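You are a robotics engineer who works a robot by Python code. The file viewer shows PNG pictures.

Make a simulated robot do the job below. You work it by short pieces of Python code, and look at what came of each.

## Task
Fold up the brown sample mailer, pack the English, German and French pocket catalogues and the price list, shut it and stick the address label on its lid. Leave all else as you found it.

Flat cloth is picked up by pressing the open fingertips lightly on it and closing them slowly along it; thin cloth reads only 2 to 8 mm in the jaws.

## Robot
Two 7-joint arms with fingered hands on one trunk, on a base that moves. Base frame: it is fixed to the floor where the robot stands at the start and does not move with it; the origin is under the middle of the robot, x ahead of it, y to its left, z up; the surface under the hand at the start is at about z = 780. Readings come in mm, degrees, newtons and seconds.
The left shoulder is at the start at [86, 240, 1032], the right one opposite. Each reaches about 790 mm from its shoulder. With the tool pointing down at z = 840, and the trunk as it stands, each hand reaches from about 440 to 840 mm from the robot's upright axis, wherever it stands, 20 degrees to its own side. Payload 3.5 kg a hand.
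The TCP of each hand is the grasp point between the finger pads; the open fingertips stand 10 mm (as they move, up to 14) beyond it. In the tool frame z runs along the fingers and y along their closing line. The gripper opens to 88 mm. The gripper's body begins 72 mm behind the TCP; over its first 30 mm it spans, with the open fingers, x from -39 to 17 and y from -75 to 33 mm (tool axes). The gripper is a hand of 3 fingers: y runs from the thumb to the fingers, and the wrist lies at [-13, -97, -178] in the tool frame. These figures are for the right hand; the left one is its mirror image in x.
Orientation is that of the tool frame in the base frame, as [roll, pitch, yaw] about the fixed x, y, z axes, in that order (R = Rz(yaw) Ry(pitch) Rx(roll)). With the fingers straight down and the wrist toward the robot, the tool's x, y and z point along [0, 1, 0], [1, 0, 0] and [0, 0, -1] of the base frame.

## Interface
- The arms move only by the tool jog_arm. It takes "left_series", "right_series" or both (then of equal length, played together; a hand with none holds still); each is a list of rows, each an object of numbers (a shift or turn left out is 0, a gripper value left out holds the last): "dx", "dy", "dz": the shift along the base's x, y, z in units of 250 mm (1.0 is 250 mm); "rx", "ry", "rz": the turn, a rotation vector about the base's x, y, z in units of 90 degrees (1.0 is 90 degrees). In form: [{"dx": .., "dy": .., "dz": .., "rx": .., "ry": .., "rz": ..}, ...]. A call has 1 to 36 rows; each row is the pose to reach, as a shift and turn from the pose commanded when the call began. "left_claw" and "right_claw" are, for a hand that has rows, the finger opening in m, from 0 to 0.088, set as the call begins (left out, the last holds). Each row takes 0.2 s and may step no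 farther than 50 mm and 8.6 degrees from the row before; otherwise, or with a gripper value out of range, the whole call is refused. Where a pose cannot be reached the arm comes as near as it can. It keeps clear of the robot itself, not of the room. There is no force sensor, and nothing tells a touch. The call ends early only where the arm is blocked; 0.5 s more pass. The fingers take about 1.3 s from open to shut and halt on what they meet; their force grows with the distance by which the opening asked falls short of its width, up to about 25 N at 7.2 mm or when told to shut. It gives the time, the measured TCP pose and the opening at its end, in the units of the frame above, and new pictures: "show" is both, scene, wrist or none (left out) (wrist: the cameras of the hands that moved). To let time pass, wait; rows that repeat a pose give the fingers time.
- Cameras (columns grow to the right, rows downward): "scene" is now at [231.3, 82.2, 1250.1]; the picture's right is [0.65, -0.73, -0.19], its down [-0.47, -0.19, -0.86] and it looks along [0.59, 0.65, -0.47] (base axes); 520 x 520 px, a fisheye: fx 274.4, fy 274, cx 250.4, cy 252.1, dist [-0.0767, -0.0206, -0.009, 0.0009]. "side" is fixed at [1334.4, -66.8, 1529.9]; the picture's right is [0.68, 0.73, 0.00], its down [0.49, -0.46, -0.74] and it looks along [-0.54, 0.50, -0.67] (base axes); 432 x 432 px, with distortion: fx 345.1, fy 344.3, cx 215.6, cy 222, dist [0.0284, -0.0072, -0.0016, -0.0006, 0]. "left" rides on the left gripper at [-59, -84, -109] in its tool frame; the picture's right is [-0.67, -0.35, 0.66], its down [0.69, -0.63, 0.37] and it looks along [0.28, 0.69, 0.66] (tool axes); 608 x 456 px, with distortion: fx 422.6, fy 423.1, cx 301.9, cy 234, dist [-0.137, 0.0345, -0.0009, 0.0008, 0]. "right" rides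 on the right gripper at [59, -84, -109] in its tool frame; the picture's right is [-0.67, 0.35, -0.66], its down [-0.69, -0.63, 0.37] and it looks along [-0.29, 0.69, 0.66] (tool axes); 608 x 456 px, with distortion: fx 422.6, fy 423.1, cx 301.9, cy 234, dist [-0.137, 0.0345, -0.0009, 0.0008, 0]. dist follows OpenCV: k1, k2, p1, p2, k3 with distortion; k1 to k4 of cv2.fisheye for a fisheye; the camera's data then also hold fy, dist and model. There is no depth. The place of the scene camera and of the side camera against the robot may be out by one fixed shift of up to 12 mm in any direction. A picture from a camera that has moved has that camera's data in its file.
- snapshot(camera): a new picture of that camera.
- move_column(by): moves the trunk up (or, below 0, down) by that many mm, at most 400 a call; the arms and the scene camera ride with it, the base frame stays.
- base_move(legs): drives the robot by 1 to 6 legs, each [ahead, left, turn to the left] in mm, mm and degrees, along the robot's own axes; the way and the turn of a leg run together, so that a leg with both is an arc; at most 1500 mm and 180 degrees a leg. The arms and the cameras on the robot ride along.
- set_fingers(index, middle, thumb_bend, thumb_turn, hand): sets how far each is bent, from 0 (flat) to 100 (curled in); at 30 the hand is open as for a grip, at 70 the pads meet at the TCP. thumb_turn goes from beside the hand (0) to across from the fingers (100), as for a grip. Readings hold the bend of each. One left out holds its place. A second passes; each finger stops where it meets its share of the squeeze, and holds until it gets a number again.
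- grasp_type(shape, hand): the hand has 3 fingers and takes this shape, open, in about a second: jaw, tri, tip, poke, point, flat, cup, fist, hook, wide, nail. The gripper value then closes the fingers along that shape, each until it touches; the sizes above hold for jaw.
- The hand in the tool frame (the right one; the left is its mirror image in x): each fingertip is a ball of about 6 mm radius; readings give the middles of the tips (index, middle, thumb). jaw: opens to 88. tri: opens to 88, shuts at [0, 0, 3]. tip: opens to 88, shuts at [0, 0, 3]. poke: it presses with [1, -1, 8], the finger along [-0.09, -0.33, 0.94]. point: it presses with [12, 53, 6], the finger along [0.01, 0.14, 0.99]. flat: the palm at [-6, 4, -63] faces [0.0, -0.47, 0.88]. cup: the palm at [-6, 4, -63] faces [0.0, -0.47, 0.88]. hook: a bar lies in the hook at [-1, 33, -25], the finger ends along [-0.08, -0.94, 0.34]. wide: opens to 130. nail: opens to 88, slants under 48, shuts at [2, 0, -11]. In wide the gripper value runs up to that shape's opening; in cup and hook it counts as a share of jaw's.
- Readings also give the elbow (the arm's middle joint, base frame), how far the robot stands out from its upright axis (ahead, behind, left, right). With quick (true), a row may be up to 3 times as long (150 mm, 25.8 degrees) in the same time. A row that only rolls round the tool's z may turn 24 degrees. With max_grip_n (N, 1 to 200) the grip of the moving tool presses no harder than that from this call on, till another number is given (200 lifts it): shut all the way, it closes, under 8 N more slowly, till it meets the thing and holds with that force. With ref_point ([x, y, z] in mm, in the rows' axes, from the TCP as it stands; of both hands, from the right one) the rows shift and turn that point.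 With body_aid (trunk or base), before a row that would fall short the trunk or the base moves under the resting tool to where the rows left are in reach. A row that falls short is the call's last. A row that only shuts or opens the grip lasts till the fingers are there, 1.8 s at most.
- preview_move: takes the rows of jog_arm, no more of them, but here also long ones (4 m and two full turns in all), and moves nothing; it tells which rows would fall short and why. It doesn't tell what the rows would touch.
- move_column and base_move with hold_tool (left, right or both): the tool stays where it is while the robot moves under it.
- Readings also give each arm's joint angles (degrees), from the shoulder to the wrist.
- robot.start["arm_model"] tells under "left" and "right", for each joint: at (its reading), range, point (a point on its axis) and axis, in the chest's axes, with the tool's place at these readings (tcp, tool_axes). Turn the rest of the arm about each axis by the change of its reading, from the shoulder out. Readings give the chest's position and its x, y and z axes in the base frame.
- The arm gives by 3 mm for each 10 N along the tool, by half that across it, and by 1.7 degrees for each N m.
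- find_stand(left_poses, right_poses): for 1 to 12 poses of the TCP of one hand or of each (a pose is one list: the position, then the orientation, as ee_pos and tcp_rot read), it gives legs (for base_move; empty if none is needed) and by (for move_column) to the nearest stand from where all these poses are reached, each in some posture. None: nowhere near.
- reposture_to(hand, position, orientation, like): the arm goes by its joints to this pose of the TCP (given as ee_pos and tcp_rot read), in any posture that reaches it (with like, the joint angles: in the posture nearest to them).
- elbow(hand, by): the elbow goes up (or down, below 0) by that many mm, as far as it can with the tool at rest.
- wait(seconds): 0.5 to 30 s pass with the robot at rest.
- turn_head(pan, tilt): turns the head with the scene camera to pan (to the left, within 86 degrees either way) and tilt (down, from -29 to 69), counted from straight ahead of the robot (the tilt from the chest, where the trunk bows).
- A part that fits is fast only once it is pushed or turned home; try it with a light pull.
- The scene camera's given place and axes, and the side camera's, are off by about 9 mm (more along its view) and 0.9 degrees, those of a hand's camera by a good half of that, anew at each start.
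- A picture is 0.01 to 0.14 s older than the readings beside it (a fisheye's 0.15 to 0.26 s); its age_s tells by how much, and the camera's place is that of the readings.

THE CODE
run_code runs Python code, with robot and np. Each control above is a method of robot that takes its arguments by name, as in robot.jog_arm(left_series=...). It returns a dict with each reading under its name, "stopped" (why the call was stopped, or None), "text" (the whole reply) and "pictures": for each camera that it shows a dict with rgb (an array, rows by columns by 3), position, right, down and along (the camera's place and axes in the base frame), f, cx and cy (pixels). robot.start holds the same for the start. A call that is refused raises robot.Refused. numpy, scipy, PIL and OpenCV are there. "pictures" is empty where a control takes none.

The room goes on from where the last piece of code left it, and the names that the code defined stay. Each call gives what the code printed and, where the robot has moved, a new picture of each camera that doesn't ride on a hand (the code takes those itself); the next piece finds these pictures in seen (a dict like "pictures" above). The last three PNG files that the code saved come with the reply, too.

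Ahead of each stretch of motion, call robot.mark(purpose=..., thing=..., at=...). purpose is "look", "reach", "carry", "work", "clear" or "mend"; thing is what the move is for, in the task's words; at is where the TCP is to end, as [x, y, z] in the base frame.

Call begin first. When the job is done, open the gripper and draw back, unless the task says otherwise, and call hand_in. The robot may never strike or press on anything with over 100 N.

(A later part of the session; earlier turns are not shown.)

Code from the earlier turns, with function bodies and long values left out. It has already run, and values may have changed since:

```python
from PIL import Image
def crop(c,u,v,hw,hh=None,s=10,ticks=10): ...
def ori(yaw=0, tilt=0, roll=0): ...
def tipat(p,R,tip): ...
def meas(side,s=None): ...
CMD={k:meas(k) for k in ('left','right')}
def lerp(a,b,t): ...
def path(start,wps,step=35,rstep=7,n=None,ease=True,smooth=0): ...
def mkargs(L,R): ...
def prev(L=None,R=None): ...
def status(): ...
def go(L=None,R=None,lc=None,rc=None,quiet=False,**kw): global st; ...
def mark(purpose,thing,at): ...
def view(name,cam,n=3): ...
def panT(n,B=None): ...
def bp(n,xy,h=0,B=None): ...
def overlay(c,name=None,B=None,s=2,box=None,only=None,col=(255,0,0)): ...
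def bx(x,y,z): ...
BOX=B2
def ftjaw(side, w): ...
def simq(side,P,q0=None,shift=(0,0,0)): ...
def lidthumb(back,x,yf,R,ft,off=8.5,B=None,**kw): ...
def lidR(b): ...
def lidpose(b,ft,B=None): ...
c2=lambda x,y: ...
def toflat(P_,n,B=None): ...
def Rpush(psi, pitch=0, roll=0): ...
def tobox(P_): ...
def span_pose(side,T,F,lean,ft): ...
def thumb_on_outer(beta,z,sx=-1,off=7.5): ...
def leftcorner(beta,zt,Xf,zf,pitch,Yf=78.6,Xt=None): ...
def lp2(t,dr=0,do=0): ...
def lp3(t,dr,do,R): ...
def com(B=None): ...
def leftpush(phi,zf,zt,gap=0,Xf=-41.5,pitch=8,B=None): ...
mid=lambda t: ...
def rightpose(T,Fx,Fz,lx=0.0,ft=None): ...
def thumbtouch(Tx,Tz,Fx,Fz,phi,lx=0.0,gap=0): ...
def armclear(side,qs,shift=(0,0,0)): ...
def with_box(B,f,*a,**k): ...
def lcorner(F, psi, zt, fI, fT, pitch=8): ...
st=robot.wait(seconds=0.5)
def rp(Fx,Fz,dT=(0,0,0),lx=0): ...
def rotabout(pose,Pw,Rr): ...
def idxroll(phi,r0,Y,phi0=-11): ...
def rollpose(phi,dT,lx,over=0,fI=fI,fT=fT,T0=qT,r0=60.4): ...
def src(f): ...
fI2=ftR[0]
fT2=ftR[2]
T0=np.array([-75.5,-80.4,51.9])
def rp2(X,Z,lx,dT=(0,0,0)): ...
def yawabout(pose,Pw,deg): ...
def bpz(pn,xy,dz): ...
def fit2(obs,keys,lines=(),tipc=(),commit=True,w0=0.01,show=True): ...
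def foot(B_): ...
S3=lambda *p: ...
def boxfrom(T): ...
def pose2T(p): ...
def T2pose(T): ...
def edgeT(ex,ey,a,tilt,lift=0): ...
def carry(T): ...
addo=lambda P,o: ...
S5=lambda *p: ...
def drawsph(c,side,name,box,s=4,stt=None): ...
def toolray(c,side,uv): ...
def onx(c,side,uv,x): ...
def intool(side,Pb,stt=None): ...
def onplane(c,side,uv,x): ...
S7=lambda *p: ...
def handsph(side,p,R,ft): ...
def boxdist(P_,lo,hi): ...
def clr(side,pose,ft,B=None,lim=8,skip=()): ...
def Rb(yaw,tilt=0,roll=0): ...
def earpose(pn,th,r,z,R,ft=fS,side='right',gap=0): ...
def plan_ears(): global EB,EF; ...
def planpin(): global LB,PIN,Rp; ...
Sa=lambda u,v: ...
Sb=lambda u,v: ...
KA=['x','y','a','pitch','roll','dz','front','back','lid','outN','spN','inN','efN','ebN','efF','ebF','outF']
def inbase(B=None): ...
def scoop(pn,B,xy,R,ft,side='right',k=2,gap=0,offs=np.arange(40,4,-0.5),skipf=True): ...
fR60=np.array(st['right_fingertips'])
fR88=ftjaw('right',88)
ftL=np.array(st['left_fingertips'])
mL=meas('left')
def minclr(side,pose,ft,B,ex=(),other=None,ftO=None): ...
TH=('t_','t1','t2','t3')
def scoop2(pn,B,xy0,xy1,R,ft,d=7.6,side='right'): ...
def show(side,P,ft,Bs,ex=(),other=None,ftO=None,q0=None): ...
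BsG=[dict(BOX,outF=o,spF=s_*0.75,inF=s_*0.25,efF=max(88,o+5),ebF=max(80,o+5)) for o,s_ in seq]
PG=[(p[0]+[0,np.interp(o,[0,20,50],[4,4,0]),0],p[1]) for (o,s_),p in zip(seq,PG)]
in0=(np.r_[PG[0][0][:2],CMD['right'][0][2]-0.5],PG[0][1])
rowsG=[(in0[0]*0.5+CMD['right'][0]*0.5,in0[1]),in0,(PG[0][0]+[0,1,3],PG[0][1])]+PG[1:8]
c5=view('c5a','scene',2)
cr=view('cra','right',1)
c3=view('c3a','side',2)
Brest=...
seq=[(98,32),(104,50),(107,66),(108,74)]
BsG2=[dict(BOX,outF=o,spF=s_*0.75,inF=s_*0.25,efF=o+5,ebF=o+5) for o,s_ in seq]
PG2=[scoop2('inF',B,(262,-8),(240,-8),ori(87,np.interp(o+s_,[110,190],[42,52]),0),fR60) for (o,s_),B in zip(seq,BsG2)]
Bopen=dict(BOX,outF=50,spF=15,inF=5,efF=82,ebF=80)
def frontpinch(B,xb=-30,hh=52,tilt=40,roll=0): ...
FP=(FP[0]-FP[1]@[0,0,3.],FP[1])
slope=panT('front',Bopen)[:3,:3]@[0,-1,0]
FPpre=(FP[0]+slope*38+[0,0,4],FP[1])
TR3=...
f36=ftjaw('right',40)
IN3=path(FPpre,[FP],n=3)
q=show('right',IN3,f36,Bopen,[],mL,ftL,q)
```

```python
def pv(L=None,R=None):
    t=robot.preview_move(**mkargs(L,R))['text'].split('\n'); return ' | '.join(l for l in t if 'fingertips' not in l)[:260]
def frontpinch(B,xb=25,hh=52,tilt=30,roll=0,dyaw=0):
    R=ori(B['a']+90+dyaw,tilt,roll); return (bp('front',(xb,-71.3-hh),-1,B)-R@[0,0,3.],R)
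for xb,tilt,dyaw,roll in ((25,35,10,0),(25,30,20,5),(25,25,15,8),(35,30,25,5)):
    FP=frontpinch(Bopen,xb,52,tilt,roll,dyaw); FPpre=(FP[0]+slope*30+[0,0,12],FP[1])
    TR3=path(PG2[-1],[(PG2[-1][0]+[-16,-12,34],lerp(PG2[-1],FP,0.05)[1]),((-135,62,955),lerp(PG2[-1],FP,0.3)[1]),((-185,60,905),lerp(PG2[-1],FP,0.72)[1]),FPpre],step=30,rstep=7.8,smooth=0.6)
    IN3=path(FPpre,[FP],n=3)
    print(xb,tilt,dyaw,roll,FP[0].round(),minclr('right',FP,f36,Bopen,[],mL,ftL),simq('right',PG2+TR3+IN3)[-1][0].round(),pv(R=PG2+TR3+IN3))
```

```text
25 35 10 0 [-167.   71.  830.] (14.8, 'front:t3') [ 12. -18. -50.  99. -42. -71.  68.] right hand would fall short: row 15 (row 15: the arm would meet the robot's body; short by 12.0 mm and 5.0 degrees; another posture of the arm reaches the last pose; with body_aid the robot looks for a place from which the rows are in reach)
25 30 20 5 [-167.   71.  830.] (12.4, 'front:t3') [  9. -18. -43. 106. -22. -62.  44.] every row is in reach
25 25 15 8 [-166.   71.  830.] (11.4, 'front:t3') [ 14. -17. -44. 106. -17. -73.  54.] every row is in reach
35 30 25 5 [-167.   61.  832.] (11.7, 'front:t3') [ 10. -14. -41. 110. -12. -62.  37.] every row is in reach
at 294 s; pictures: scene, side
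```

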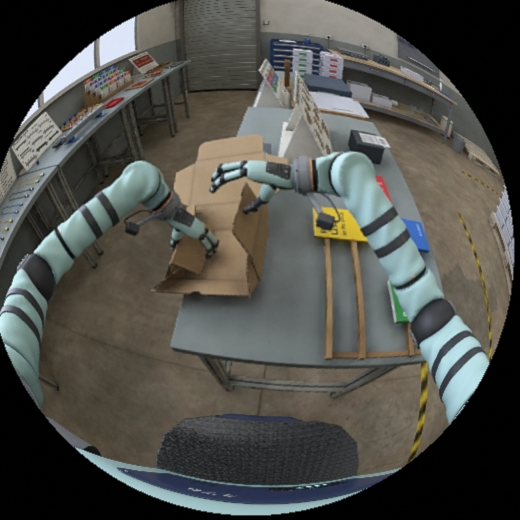

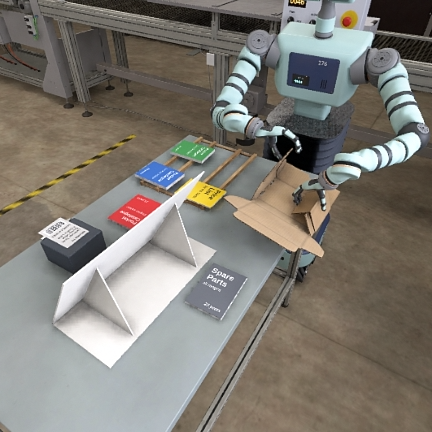

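```python
fL62=ftjaw('left',66)
def Apose(T,F,pitch=12,ft=None):
    ft=fL62 if ft is None else ft
    u=np.array(F,float)-T; z=np.array([u[1],-u[0],0]); z/=np.linalg.norm(z); z=z*np.cos(np.radians(pitch))+[0,0,-np.sin(np.radians(pitch))]
    return span_pose('left',T,F,z,ft)
def Bpose(Tb,yawb,tilt,roll=0,ft=None):
    ft=fR88 if ft is None else ft
    return tipat(bx(*Tb),ori(yawb+BOX['a'],tilt,roll),ft[2])
def keyposes():
    Bk=[Bpose((-70,-112,36),90,28),Bpose((-72,-80,52),85,46),rightpose(T0,-50,88,0.1,ft=np.array([fI2,fI2,fT2])),rp2(-66.8,27.1,-0.13),rp2(-100,13.8,-0.35,(0,-1.5,5))]
    Ak=[Apose(np.array([-146,82,28.]),(-78,122,22),8),Apose(np.array([-143,42,48.]),(-76,80,52)),Apose(np.array([-118,16,48.]),(-75,80,52))]
    return Ak,Bk
FP=frontpinch(Bopen,25,52,28,5,20)
for a_,cx,cy in ((-60,-80,5),(-50,-80,5),(-40,-80,5),(-50,-50,5),(-40,-50,5)):
    Bt=dict(Brest,a=a_,x=cx,y=cy); Ak,Bk=with_box(Bt,keyposes)
    drag=frontpinch(dict(Bt,front=65),25,52,20,0,10)
    Rr=[PG2[-1],(np.array([-135,62,955.]),lerp(PG2[-1],FP,0.3)[1]),FP,drag]+Bk
    Ll=[(CMD['left'][0]+[0,20,130],CMD['left'][1]),(np.array([-80,330,900.]),lerp(CMD['left'],Ak[0],0.5)[1])]+Ak
    print(a_,cx,cy,'R:',pv(R=Rr),'\n    L:',pv(L=Ll))
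    print('    ',[q[0].round().tolist() for q in simq('right',Rr)[-5:]]); print('    ',[q[0].round().tolist() for q in simq('left',Ll)[-3:]])
```

```text
-60 -80 5 R: every row is in reach 
    L: every row is in reach
     [[9.0, -12.0, -38.0, 118.0, 0.0, -69.0, 24.0], [6.0, -11.0, -41.0, 114.0, -24.0, -43.0, 31.0], [16.0, -20.0, -42.0, 106.0, -26.0, -82.0, 52.0], [41.0, -20.0, -20.0, 91.0, 37.0, -124.0, 61.0], [53.0, -20.0, -10.0, 74.0, 62.0, -134.0, 54.0]]
     [[63.0, 28.0, -10.0, 5.0, 153.0, -118.0, 8.0], [63.0, 26.0, -5.0, 5.0, 156.0, -127.0, 6.0], [58.0, 23.0, 1.0, 5.0, 156.0, -111.0, -7.0]]
-50 -80 5 R: every row is in reach 
    L: every row is in reach
     [[12.0, -5.0, -34.0, 121.0, 19.0, -71.0, 16.0], [8.0, -5.0, -37.0, 119.0, 1.0, -42.0, 14.0], [10.0, -20.0, -38.0, 113.0, -16.0, -73.0, 31.0], [40.0, -20.0, -18.0, 93.0, 42.0, -126.0, 51.0], [52.0, -20.0, -9.0, 75.0, 68.0, -141.0, 49.0]]
     [[33.0, 29.0, -0.0, 59.0, 139.0, -93.0, 21.0], [25.0, 28.0, 1.0, 77.0, 135.0, -87.0, 20.0], [9.0, 18.0, 4.0, 101.0, 103.0, -55.0, 25.0]]
-40 -80 5 R: every row is in reach 
    L: every row is in reach
     [[16.0, 3.0, -30.0, 123.0, 38.0, -72.0, 10.0], [11.0, 2.0, -32.0, 120.0, 26.0, -43.0, 0.0], [7.0, -20.0, -32.0, 118.0, 0.0, -71.0, 12.0], [39.0, -20.0, -15.0, 95.0, 47.0, -129.0, 41.0], [52.0, -20.0, -8.0, 75.0, 74.0, -149.0, 45.0]]
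     [[20.0, 34.0, -4.0, 78.0, 136.0, -71.0, 18.0], [15.0, 33.0, -4.0, 92.0, 130.0, -65.0, 15.0], [2.0, 26.0, -7.0, 111.0, 87.0, -30.0, 32.0]]
-50 -50 5 R: every row is in reach 
    L: every row is in reach
     [[17.0, -5.0, -30.0, 117.0, 22.0, -70.0, 15.0], [13.0, -5.0, -33.0, 114.0, 5.0, -41.0, 12.0], [16.0, -20.0, -33.0, 109.0, -13.0, -72.0, 31.0], [45.0, -20.0, -13.0, 86.0, 40.0, -122.0, 46.0], [58.0, -20.0, -3.0, 66.0, 61.0, -135.0, 41.0]]
     [[41.0, 29.0, -2.0, 46.0, 141.0, -95.0, 17.0], [32.0, 29.0, -1.0, 68.0, 137.0, -87.0, 17.0], [15.0, 21.0, 1.0, 95.0, 105.0, -51.0, 23.0]]
-40 -50 5 R: every row is in reach 
    L: every row is in reach
     [[21.0, 4.0, -27.0, 117.0, 40.0, -70.0, 9.0], [16.0, 2.0, -29.0, 116.0, 30.0, -43.0, -1.0], [14.0, -20.0, -27.0, 113.0, 3.0, -70.0, 12.0], [45.0, -20.0, -10.0, 88.0, 45.0, -125.0, 36.0], [58.0, -20.0, -2.0, 66.0, 67.0, -142.0, 36.0]]
     [[26.0, 33.0, -6.0, 70.0, 137.0, -73.0, 16.0], [21.0, 32.0, -5.0, 85.0, 131.0, -66.0, 14.0], [8.0, 28.0, -9.0, 106.0, 88.0, -27.0, 32.0]]
at 294 s; pictures: scene, side
```

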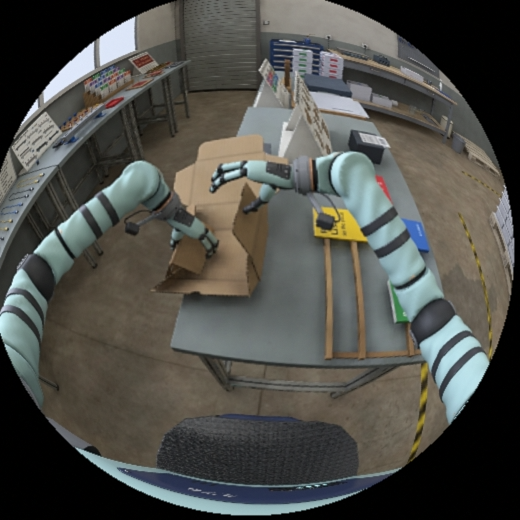

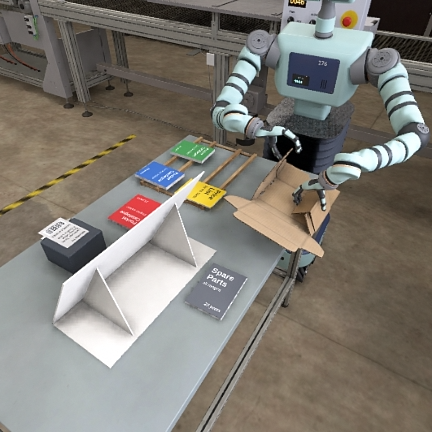

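```python
FP=frontpinch(Bopen,27,52,28,5,18); FPpre=(FP[0]+slope*28+[0,0,14],FP[1])
TR3=path(PG2[-1],[(PG2[-1][0]+[-14,-14,34],lerp(PG2[-1],FP,0.04)[1]),((-130,58,958),lerp(PG2[-1],FP,0.25)[1]),((-185,60,905),lerp(PG2[-1],FP,0.72)[1]),FPpre],step=30,rstep=7.8,smooth=0.6)
show('right',TR3,fR60,[BsG2[-2],BsG2[1],BsG2[0],BsG[7],Bopen],[],mL,ftL,simq('right',PG2)[-1][0])
print(pv(R=PG2+TR3))
mark('work','right side flap of the mailer',PG2[-1][0])
r=go(R=PG2+TR3)
c5=view('c5a','scene',2); cr=view('cra','right',2); c3=view('c3a','side',2); cl=view('cla','left',1)
BOX.update(Bopen)
overlay(c5,'a1.png',None,5,(120,122,350,322)); overlay(cr,'a3.png',None,2); overlay(c3,'a2.png',None,6,(175,110,355,270))
```

```text
0 [-63.  87. 914.] (2.3, 'inF:t_tip') [ 52.   5. -21.  71. 113. -63. -52.] err 0
1 [-77.  77. 935.] (4.9, 'inF:t_tip') [ 50.   8. -23.  81. 107. -58. -42.] err 0
2 [-100.   68.  946.] (-6.5, 'inF:t_tip') [ 46.  12. -27.  95.  91. -50. -25.] err 0
3 [-124.   60.  954.] (10.3, 'inF:t3') [ 42.  14. -29. 107.  72. -50.  -6.] err 0
4 [-140.   58.  948.] (41.7, 'inF:flange') [ 37.  10. -30. 114.  57. -55.   8.] err 0
5 [-152.   59.  937.] (46.9, 'efF:t3') [ 32.   5. -31. 118.  44. -61.  17.] err 0
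6 [-164.   59.  925.] (47.8, 'front:t_tip') [ 26.  -1. -33. 121.  31. -66.  22.] err 0
7 [-176.   60.  914.] (41.5, 'front:t_tip') [ 20.  -6. -37. 122.  19. -70.  26.] err 0
8 [-184.   61.  901.] (38.4, 'front:t_tip') [ 15. -11. -41. 122.   7. -72.  30.] err 0
9 [-187.   66.  885.] (33.8, 'front:t_tip') [ 11. -15. -44. 118.  -5. -72.  35.] err 0
10 [-188.   71.  869.] (32.1, 'front:t_tip') [  8. -20. -46. 114. -17. -71.  41.] err 0
11 [-189.   73.  861.] (32.9, 'front:t_tip') [  8. -20. -48. 111. -21. -74.  47.] err 0
every row is in reach
  >> right joints allow a turn about the tool's z of: [0.0, -340.0]
left tcp [-56.4 129.3 802.4] off [1.2 1.3 8.4] ang 0.8 w 63.0 q [ 60.  47. -46.  77. 121. -89. -38.] elbow [-294.  345. 1003.]
    tips [[-63.6, 98.3, 796.5], [-49.7, 96.7, 796.4], [-54.8, 179.9, 805.1]] tool [[-5.1, 31.8, 3.3], [8.8, 32.5, 3.4], [-1.9, -50.6, 1.4]] [47.0, 46.0, 36.0, 98.0]
right tcp [-188.5   75.7  861.6] off [0.7 2.5 0.9] ang 0.2 w 59.6 q [ 27.  -6. -55. 113.  -7. -93.  74.] elbow [-431. -235.  828.]
    tips [[-157.1, 90.3, 875.5], [-153.6, 75.5, 873.9], [-218.7, 67.2, 842.4]] tool [[5.8, 36.6, 4.2], [-9.5, 35.5, 4.0], [-0.7, -36.7, 2.2]] [42.0, 43.0, 44.0, 99.0]
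at 298 s; pictures: scene, side, a1.png, a3.png, a2.png
```

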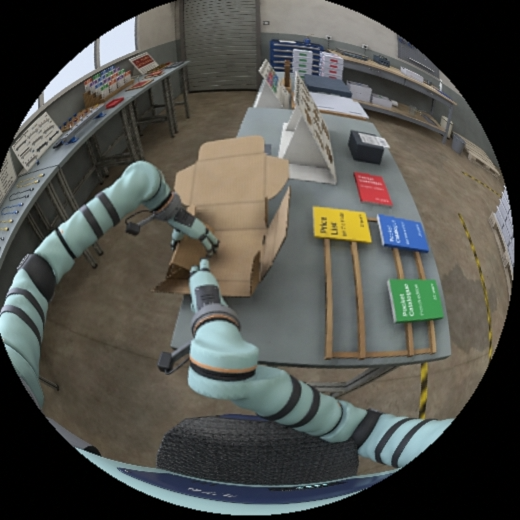

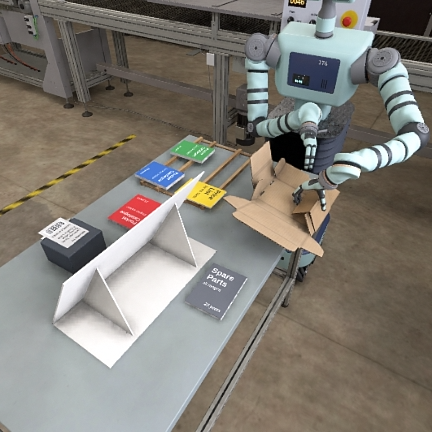

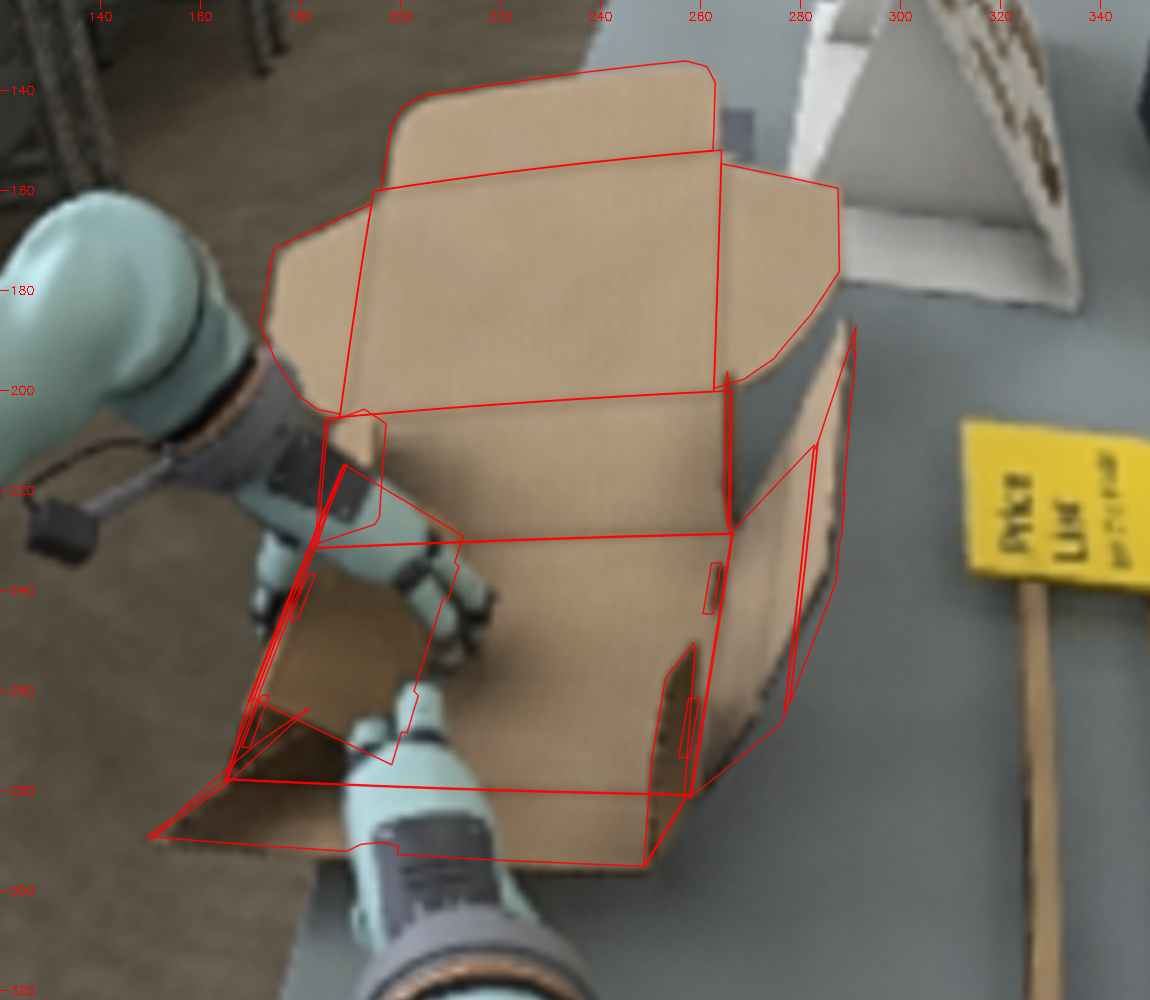

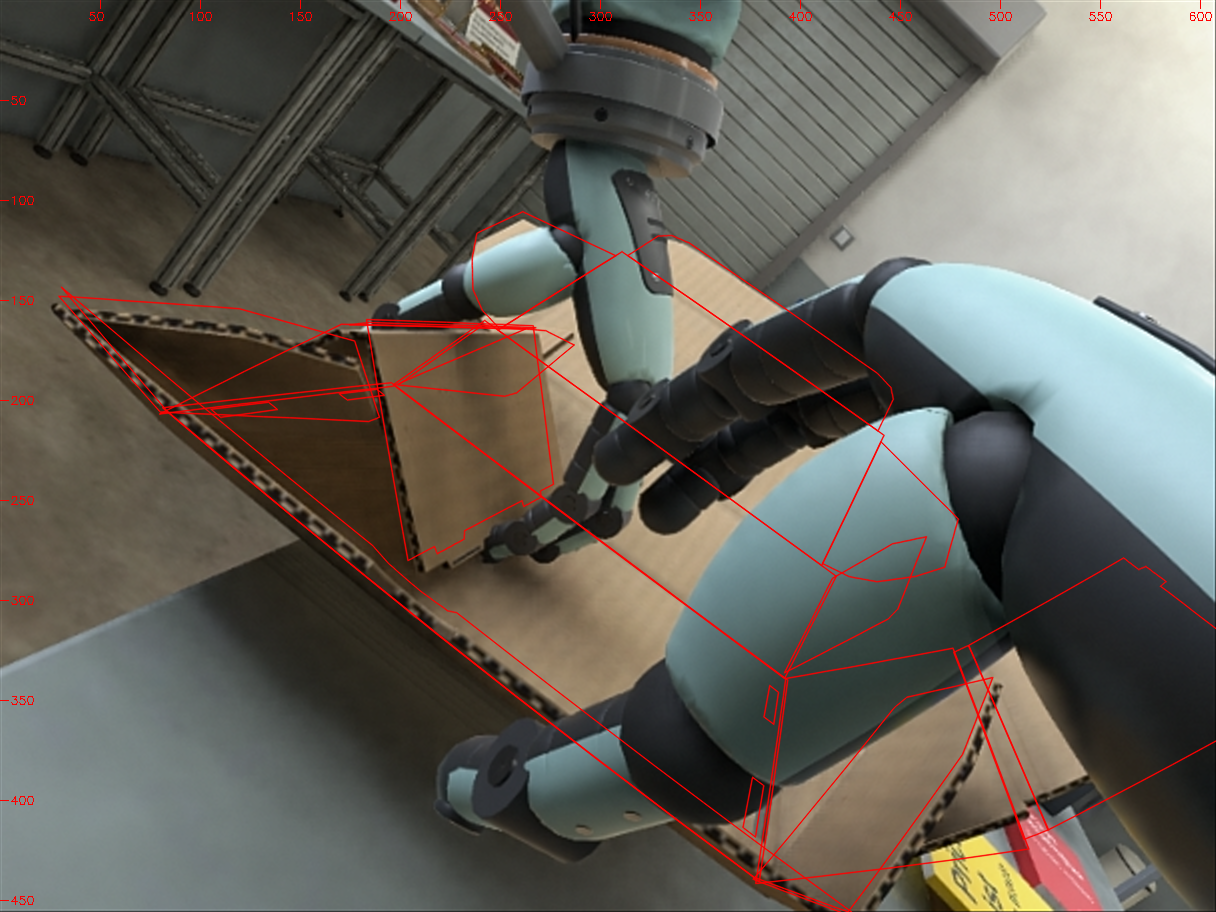

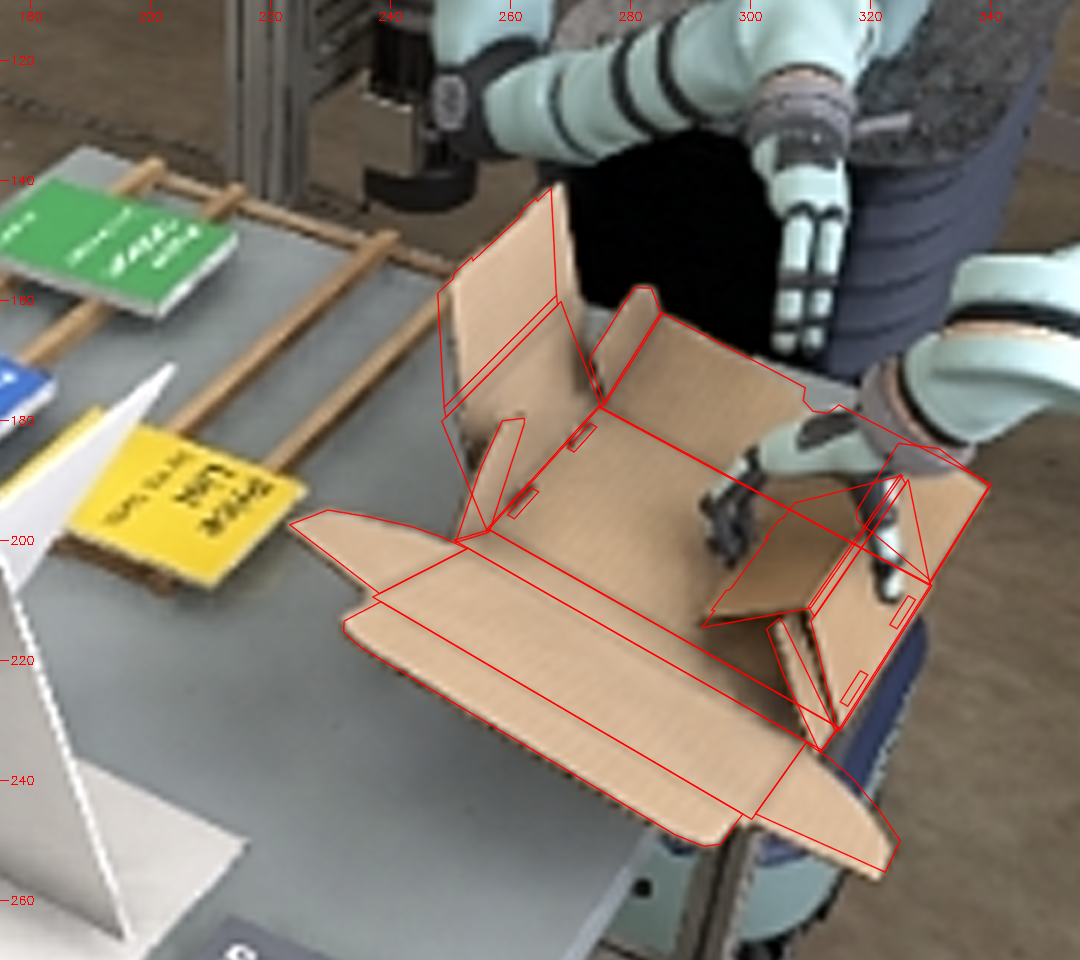

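```python
status()
print(BOX)
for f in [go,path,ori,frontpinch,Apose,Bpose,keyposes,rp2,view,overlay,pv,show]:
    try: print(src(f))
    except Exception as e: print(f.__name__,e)
```

```text
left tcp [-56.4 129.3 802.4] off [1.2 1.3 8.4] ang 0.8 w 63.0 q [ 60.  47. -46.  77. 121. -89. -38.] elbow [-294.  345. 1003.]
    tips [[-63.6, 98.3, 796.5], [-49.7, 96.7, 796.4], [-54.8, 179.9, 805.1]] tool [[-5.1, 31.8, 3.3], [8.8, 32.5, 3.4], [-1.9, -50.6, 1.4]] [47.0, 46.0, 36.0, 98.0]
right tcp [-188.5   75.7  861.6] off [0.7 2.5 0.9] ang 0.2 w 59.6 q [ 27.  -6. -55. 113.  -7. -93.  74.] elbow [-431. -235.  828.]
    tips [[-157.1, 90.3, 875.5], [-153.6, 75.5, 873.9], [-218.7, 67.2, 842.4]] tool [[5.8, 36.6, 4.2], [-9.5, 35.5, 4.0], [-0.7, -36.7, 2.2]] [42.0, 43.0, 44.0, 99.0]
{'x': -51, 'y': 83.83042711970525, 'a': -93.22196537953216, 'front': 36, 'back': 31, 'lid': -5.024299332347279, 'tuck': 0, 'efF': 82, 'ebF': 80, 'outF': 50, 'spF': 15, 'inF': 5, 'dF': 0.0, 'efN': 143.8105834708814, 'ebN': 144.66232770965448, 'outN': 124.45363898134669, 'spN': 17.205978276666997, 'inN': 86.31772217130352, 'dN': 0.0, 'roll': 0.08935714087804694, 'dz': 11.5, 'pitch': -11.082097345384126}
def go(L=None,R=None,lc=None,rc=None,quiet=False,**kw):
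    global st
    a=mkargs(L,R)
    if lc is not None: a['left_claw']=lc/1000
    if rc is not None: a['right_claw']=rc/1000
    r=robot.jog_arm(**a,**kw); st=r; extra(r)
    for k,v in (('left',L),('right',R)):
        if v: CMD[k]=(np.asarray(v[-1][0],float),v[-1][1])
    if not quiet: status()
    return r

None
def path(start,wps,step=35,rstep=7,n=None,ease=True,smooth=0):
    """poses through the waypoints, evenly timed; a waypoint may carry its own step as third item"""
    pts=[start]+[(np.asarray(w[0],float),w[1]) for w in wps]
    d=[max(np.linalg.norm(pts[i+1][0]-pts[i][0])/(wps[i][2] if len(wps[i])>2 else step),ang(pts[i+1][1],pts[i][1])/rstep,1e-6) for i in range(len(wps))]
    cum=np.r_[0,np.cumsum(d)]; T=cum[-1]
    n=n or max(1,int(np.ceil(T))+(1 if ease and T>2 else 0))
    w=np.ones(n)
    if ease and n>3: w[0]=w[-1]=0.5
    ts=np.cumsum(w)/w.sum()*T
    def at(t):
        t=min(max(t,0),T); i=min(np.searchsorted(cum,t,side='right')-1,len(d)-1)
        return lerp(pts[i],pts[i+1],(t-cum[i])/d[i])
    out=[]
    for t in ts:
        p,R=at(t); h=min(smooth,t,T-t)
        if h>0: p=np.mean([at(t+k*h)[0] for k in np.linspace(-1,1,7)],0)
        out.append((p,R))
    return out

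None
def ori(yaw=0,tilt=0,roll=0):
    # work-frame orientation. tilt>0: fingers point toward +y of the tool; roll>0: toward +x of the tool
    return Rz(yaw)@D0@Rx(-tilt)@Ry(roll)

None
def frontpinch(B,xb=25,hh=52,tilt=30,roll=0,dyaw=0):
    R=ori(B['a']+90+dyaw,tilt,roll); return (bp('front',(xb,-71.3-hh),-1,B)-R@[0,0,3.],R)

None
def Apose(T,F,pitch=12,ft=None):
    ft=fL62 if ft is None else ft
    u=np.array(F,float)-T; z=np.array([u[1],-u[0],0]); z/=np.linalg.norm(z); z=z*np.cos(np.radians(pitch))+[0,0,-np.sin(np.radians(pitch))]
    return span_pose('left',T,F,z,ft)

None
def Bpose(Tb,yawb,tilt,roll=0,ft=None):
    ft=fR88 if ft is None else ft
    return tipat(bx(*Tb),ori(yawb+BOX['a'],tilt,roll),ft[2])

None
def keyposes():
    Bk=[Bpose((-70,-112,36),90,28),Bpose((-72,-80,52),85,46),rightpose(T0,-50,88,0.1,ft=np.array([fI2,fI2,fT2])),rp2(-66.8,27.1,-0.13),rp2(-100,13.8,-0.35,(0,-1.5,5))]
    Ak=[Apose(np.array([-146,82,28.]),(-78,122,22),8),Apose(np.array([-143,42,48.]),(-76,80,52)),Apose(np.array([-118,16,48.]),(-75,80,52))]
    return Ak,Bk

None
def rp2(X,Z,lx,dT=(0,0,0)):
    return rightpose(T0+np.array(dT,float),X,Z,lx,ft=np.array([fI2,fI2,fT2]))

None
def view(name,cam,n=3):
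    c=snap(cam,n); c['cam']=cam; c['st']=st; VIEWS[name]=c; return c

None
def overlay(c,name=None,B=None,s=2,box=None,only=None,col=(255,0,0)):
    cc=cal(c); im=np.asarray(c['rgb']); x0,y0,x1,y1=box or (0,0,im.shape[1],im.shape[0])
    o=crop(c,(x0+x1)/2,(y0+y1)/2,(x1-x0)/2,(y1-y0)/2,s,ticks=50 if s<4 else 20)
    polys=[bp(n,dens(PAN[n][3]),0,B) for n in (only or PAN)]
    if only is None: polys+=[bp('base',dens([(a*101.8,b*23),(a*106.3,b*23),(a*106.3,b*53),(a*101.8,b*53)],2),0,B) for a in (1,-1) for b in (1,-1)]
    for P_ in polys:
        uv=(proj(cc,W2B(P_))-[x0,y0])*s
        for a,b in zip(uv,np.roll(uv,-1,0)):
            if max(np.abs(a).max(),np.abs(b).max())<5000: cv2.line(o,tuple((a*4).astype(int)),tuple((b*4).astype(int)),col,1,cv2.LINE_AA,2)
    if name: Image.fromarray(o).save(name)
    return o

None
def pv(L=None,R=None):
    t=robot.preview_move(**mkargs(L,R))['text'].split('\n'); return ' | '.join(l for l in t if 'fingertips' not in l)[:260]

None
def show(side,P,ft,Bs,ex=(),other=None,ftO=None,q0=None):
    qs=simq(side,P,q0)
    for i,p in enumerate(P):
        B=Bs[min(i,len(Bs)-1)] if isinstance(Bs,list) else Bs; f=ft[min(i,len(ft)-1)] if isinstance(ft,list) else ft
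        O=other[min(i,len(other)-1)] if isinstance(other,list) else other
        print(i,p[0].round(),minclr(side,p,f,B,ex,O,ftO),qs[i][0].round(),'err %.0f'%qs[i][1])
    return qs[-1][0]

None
at 298 s; pictures: none, as the robot has not moved
```

```python
cs=view('s0','scene'); cd=view('d0','side'); cl=view('l0','left'); cr=view('r0','right')
a=crop(cs,250,240,170,130,3,ticks=50); b=crop(cd,265,200,110,85,5,ticks=50)
Image.fromarray(a).save('a.png'); Image.fromarray(b).save('b.png')
Image.fromarray(np.hstack([np.asarray(cl['rgb']),np.asarray(cr['rgb'])]).astype(np.uint8)).save('c.png')
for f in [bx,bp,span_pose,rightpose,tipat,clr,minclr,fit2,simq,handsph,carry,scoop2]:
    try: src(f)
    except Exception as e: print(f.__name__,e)
print(T0,fI2,fT2,fR88,fL62,FP,FPpre,KA)
```

```text
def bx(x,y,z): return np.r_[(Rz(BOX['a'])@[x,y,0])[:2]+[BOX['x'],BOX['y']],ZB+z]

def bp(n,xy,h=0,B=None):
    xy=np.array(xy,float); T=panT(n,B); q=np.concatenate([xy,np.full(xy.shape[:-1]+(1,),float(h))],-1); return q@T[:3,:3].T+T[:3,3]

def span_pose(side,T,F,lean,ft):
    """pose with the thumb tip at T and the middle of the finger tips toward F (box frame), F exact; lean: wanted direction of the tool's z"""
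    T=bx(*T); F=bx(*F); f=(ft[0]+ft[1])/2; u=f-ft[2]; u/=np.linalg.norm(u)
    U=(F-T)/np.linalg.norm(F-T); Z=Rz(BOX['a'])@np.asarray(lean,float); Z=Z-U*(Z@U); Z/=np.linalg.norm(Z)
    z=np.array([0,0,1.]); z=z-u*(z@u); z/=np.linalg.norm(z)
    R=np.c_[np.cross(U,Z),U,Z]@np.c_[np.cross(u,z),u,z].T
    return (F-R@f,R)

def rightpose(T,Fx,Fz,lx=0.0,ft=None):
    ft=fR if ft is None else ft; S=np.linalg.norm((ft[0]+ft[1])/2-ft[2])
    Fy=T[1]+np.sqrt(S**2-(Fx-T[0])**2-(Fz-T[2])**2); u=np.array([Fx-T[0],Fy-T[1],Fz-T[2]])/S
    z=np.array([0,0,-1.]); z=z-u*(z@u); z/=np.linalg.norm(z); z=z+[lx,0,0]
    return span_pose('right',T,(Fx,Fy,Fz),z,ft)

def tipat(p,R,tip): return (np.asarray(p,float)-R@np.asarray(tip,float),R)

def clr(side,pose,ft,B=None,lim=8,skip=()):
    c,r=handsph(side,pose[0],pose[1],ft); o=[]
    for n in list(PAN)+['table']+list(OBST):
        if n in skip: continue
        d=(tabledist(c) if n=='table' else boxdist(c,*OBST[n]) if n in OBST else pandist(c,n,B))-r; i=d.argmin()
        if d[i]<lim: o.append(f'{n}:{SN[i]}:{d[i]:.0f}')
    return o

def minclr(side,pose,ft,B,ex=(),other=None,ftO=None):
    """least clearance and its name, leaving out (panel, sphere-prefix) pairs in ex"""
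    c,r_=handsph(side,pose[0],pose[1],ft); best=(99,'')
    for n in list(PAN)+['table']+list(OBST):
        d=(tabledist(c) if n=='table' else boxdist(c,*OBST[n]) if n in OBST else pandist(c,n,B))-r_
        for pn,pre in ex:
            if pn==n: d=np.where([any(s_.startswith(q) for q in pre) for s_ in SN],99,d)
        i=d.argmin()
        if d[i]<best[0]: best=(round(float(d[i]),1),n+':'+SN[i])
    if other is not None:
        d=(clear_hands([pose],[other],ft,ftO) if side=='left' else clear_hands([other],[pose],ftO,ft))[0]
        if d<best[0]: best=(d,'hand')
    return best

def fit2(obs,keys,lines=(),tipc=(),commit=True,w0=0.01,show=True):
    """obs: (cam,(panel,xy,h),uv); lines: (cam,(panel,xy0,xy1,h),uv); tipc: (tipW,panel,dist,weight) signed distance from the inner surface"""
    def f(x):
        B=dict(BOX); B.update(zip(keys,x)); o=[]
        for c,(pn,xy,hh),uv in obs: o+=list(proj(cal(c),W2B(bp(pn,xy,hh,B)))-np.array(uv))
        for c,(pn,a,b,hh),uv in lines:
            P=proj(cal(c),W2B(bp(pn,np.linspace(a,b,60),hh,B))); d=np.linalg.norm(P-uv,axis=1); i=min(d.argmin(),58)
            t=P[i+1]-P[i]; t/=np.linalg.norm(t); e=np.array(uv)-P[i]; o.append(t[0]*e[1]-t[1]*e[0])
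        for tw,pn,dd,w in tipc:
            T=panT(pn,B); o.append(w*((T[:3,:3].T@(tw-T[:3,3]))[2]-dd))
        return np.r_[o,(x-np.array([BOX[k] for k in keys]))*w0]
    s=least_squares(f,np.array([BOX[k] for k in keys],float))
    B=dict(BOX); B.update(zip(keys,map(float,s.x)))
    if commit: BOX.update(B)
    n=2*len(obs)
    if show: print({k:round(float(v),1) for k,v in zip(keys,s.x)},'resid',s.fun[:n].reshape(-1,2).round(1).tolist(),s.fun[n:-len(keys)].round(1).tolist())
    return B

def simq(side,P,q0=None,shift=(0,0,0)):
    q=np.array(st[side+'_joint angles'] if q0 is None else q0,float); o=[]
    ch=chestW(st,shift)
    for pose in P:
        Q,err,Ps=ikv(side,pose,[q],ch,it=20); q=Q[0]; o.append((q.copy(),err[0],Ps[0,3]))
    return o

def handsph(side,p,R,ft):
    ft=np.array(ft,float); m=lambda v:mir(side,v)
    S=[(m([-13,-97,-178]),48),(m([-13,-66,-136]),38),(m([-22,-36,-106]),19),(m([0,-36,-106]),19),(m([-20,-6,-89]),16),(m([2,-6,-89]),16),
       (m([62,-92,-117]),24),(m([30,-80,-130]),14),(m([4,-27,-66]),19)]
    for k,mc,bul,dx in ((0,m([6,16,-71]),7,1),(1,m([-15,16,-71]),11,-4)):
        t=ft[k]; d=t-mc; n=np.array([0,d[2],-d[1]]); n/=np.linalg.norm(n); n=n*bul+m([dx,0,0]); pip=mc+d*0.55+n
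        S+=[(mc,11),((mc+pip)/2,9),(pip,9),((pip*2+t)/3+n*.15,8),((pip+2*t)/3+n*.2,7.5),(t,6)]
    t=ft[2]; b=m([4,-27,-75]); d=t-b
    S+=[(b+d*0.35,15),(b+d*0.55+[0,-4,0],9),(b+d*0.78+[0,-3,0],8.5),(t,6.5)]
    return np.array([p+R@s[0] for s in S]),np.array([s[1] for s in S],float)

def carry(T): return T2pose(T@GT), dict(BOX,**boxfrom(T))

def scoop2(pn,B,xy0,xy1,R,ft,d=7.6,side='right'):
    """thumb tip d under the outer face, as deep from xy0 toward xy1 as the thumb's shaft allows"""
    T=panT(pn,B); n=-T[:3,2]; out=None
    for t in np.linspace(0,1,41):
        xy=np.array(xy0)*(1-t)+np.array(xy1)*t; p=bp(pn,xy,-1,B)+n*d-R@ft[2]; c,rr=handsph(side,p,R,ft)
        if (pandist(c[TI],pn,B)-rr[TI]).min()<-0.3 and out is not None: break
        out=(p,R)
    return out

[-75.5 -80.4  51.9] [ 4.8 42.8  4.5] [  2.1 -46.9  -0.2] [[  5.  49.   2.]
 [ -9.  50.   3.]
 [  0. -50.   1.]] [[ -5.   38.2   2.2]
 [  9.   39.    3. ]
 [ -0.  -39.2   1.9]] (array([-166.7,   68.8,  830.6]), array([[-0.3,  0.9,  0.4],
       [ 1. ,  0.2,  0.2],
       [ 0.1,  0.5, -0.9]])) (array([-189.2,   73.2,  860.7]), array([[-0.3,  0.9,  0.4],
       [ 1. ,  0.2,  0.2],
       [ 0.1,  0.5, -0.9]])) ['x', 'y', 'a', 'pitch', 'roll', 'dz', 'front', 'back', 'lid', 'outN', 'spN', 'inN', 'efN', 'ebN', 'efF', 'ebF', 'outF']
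at 298 s; pictures: a.png, b.png, c.png
```

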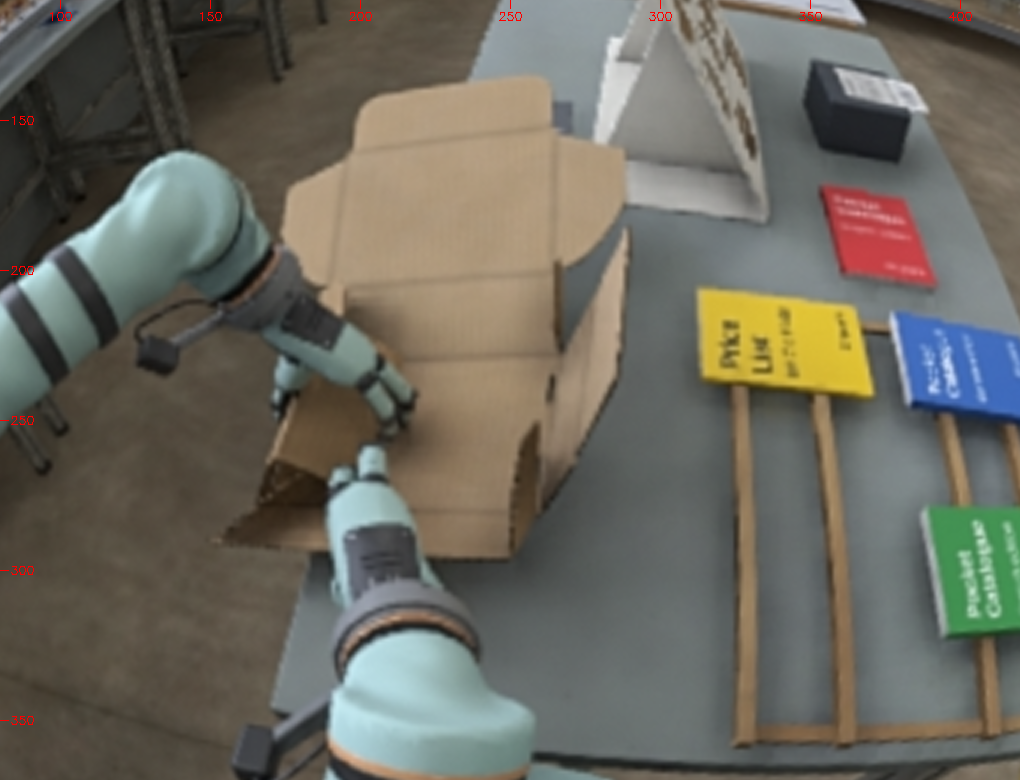

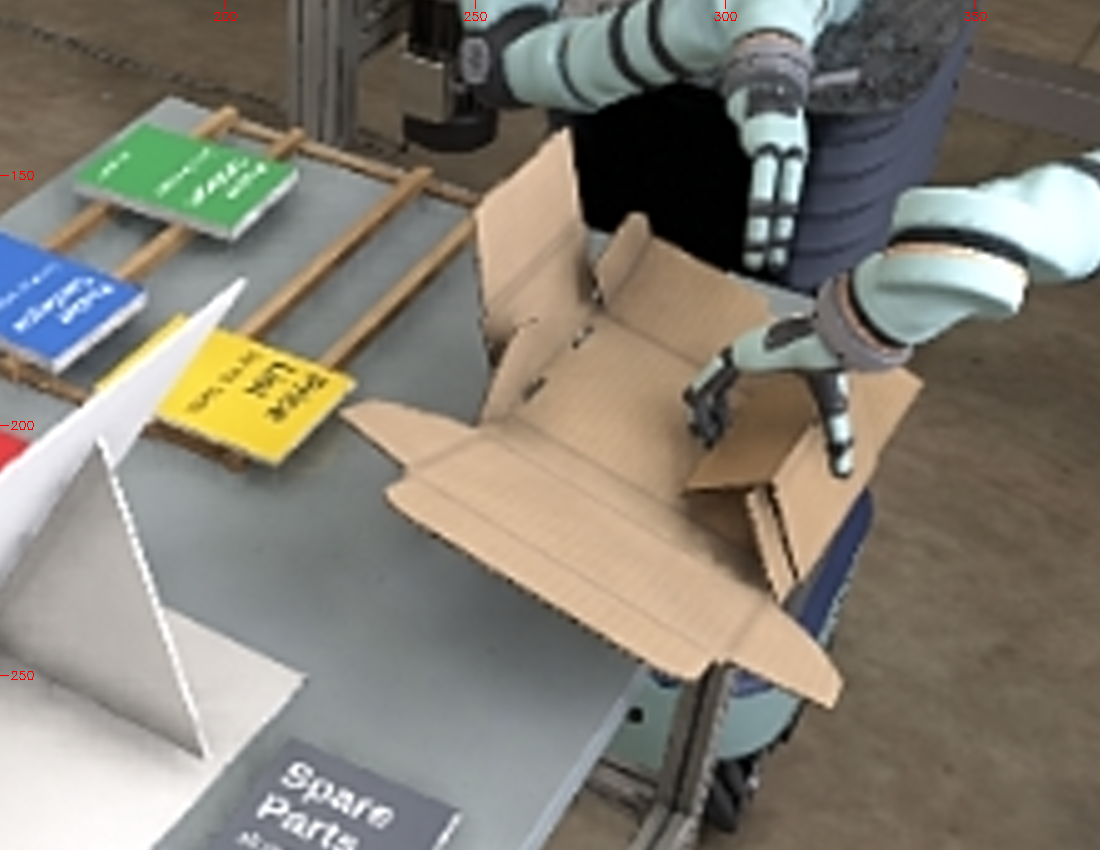

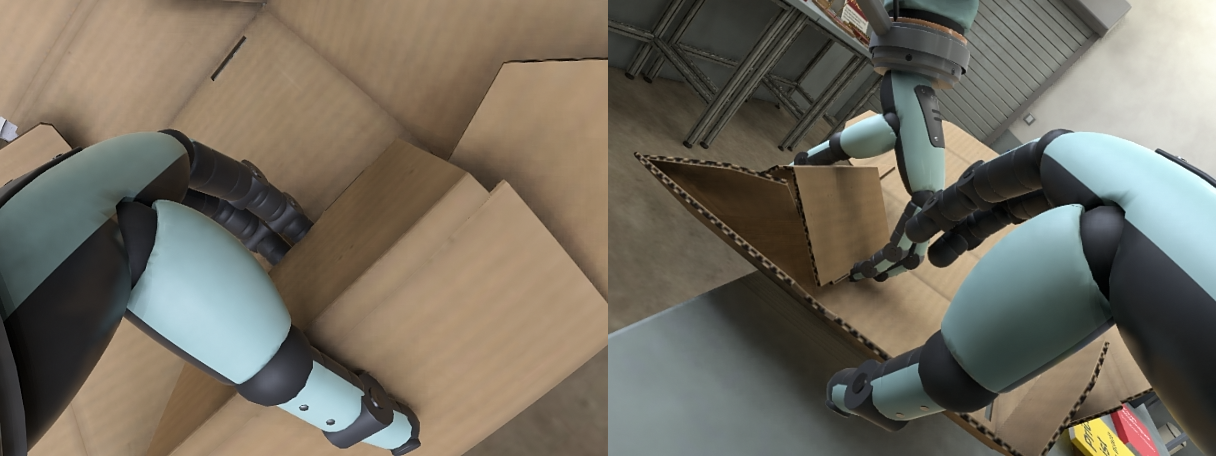

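```python
def Sa(u,v): return (120+u/5,122+v/5)
print(Sa(0,0),Sb(0,0))
o1=overlay(cs,None,BOX,5,(120,122,350,322)); o2=overlay(cr,None,BOX,2)
Image.fromarray(o1).save('a.png'); Image.fromarray(o2).save('b.png')
o3=overlay(cd,'c.png',BOX,6,(175,130,355,270))
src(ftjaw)
P=path(CMD['right'],[FP],step=15)
show('right',P,ftjaw(40),BOX,other=meas('left'),ftO=ftL)
print(pv(R=P))
```

```text
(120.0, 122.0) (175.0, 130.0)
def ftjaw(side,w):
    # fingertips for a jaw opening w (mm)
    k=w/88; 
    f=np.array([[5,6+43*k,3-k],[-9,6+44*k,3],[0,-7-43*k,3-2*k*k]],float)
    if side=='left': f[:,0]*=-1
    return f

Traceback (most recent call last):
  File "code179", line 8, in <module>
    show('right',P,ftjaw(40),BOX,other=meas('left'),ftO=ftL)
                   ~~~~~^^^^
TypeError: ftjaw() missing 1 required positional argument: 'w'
at 298 s; pictures: a.png, b.png, c.png
```

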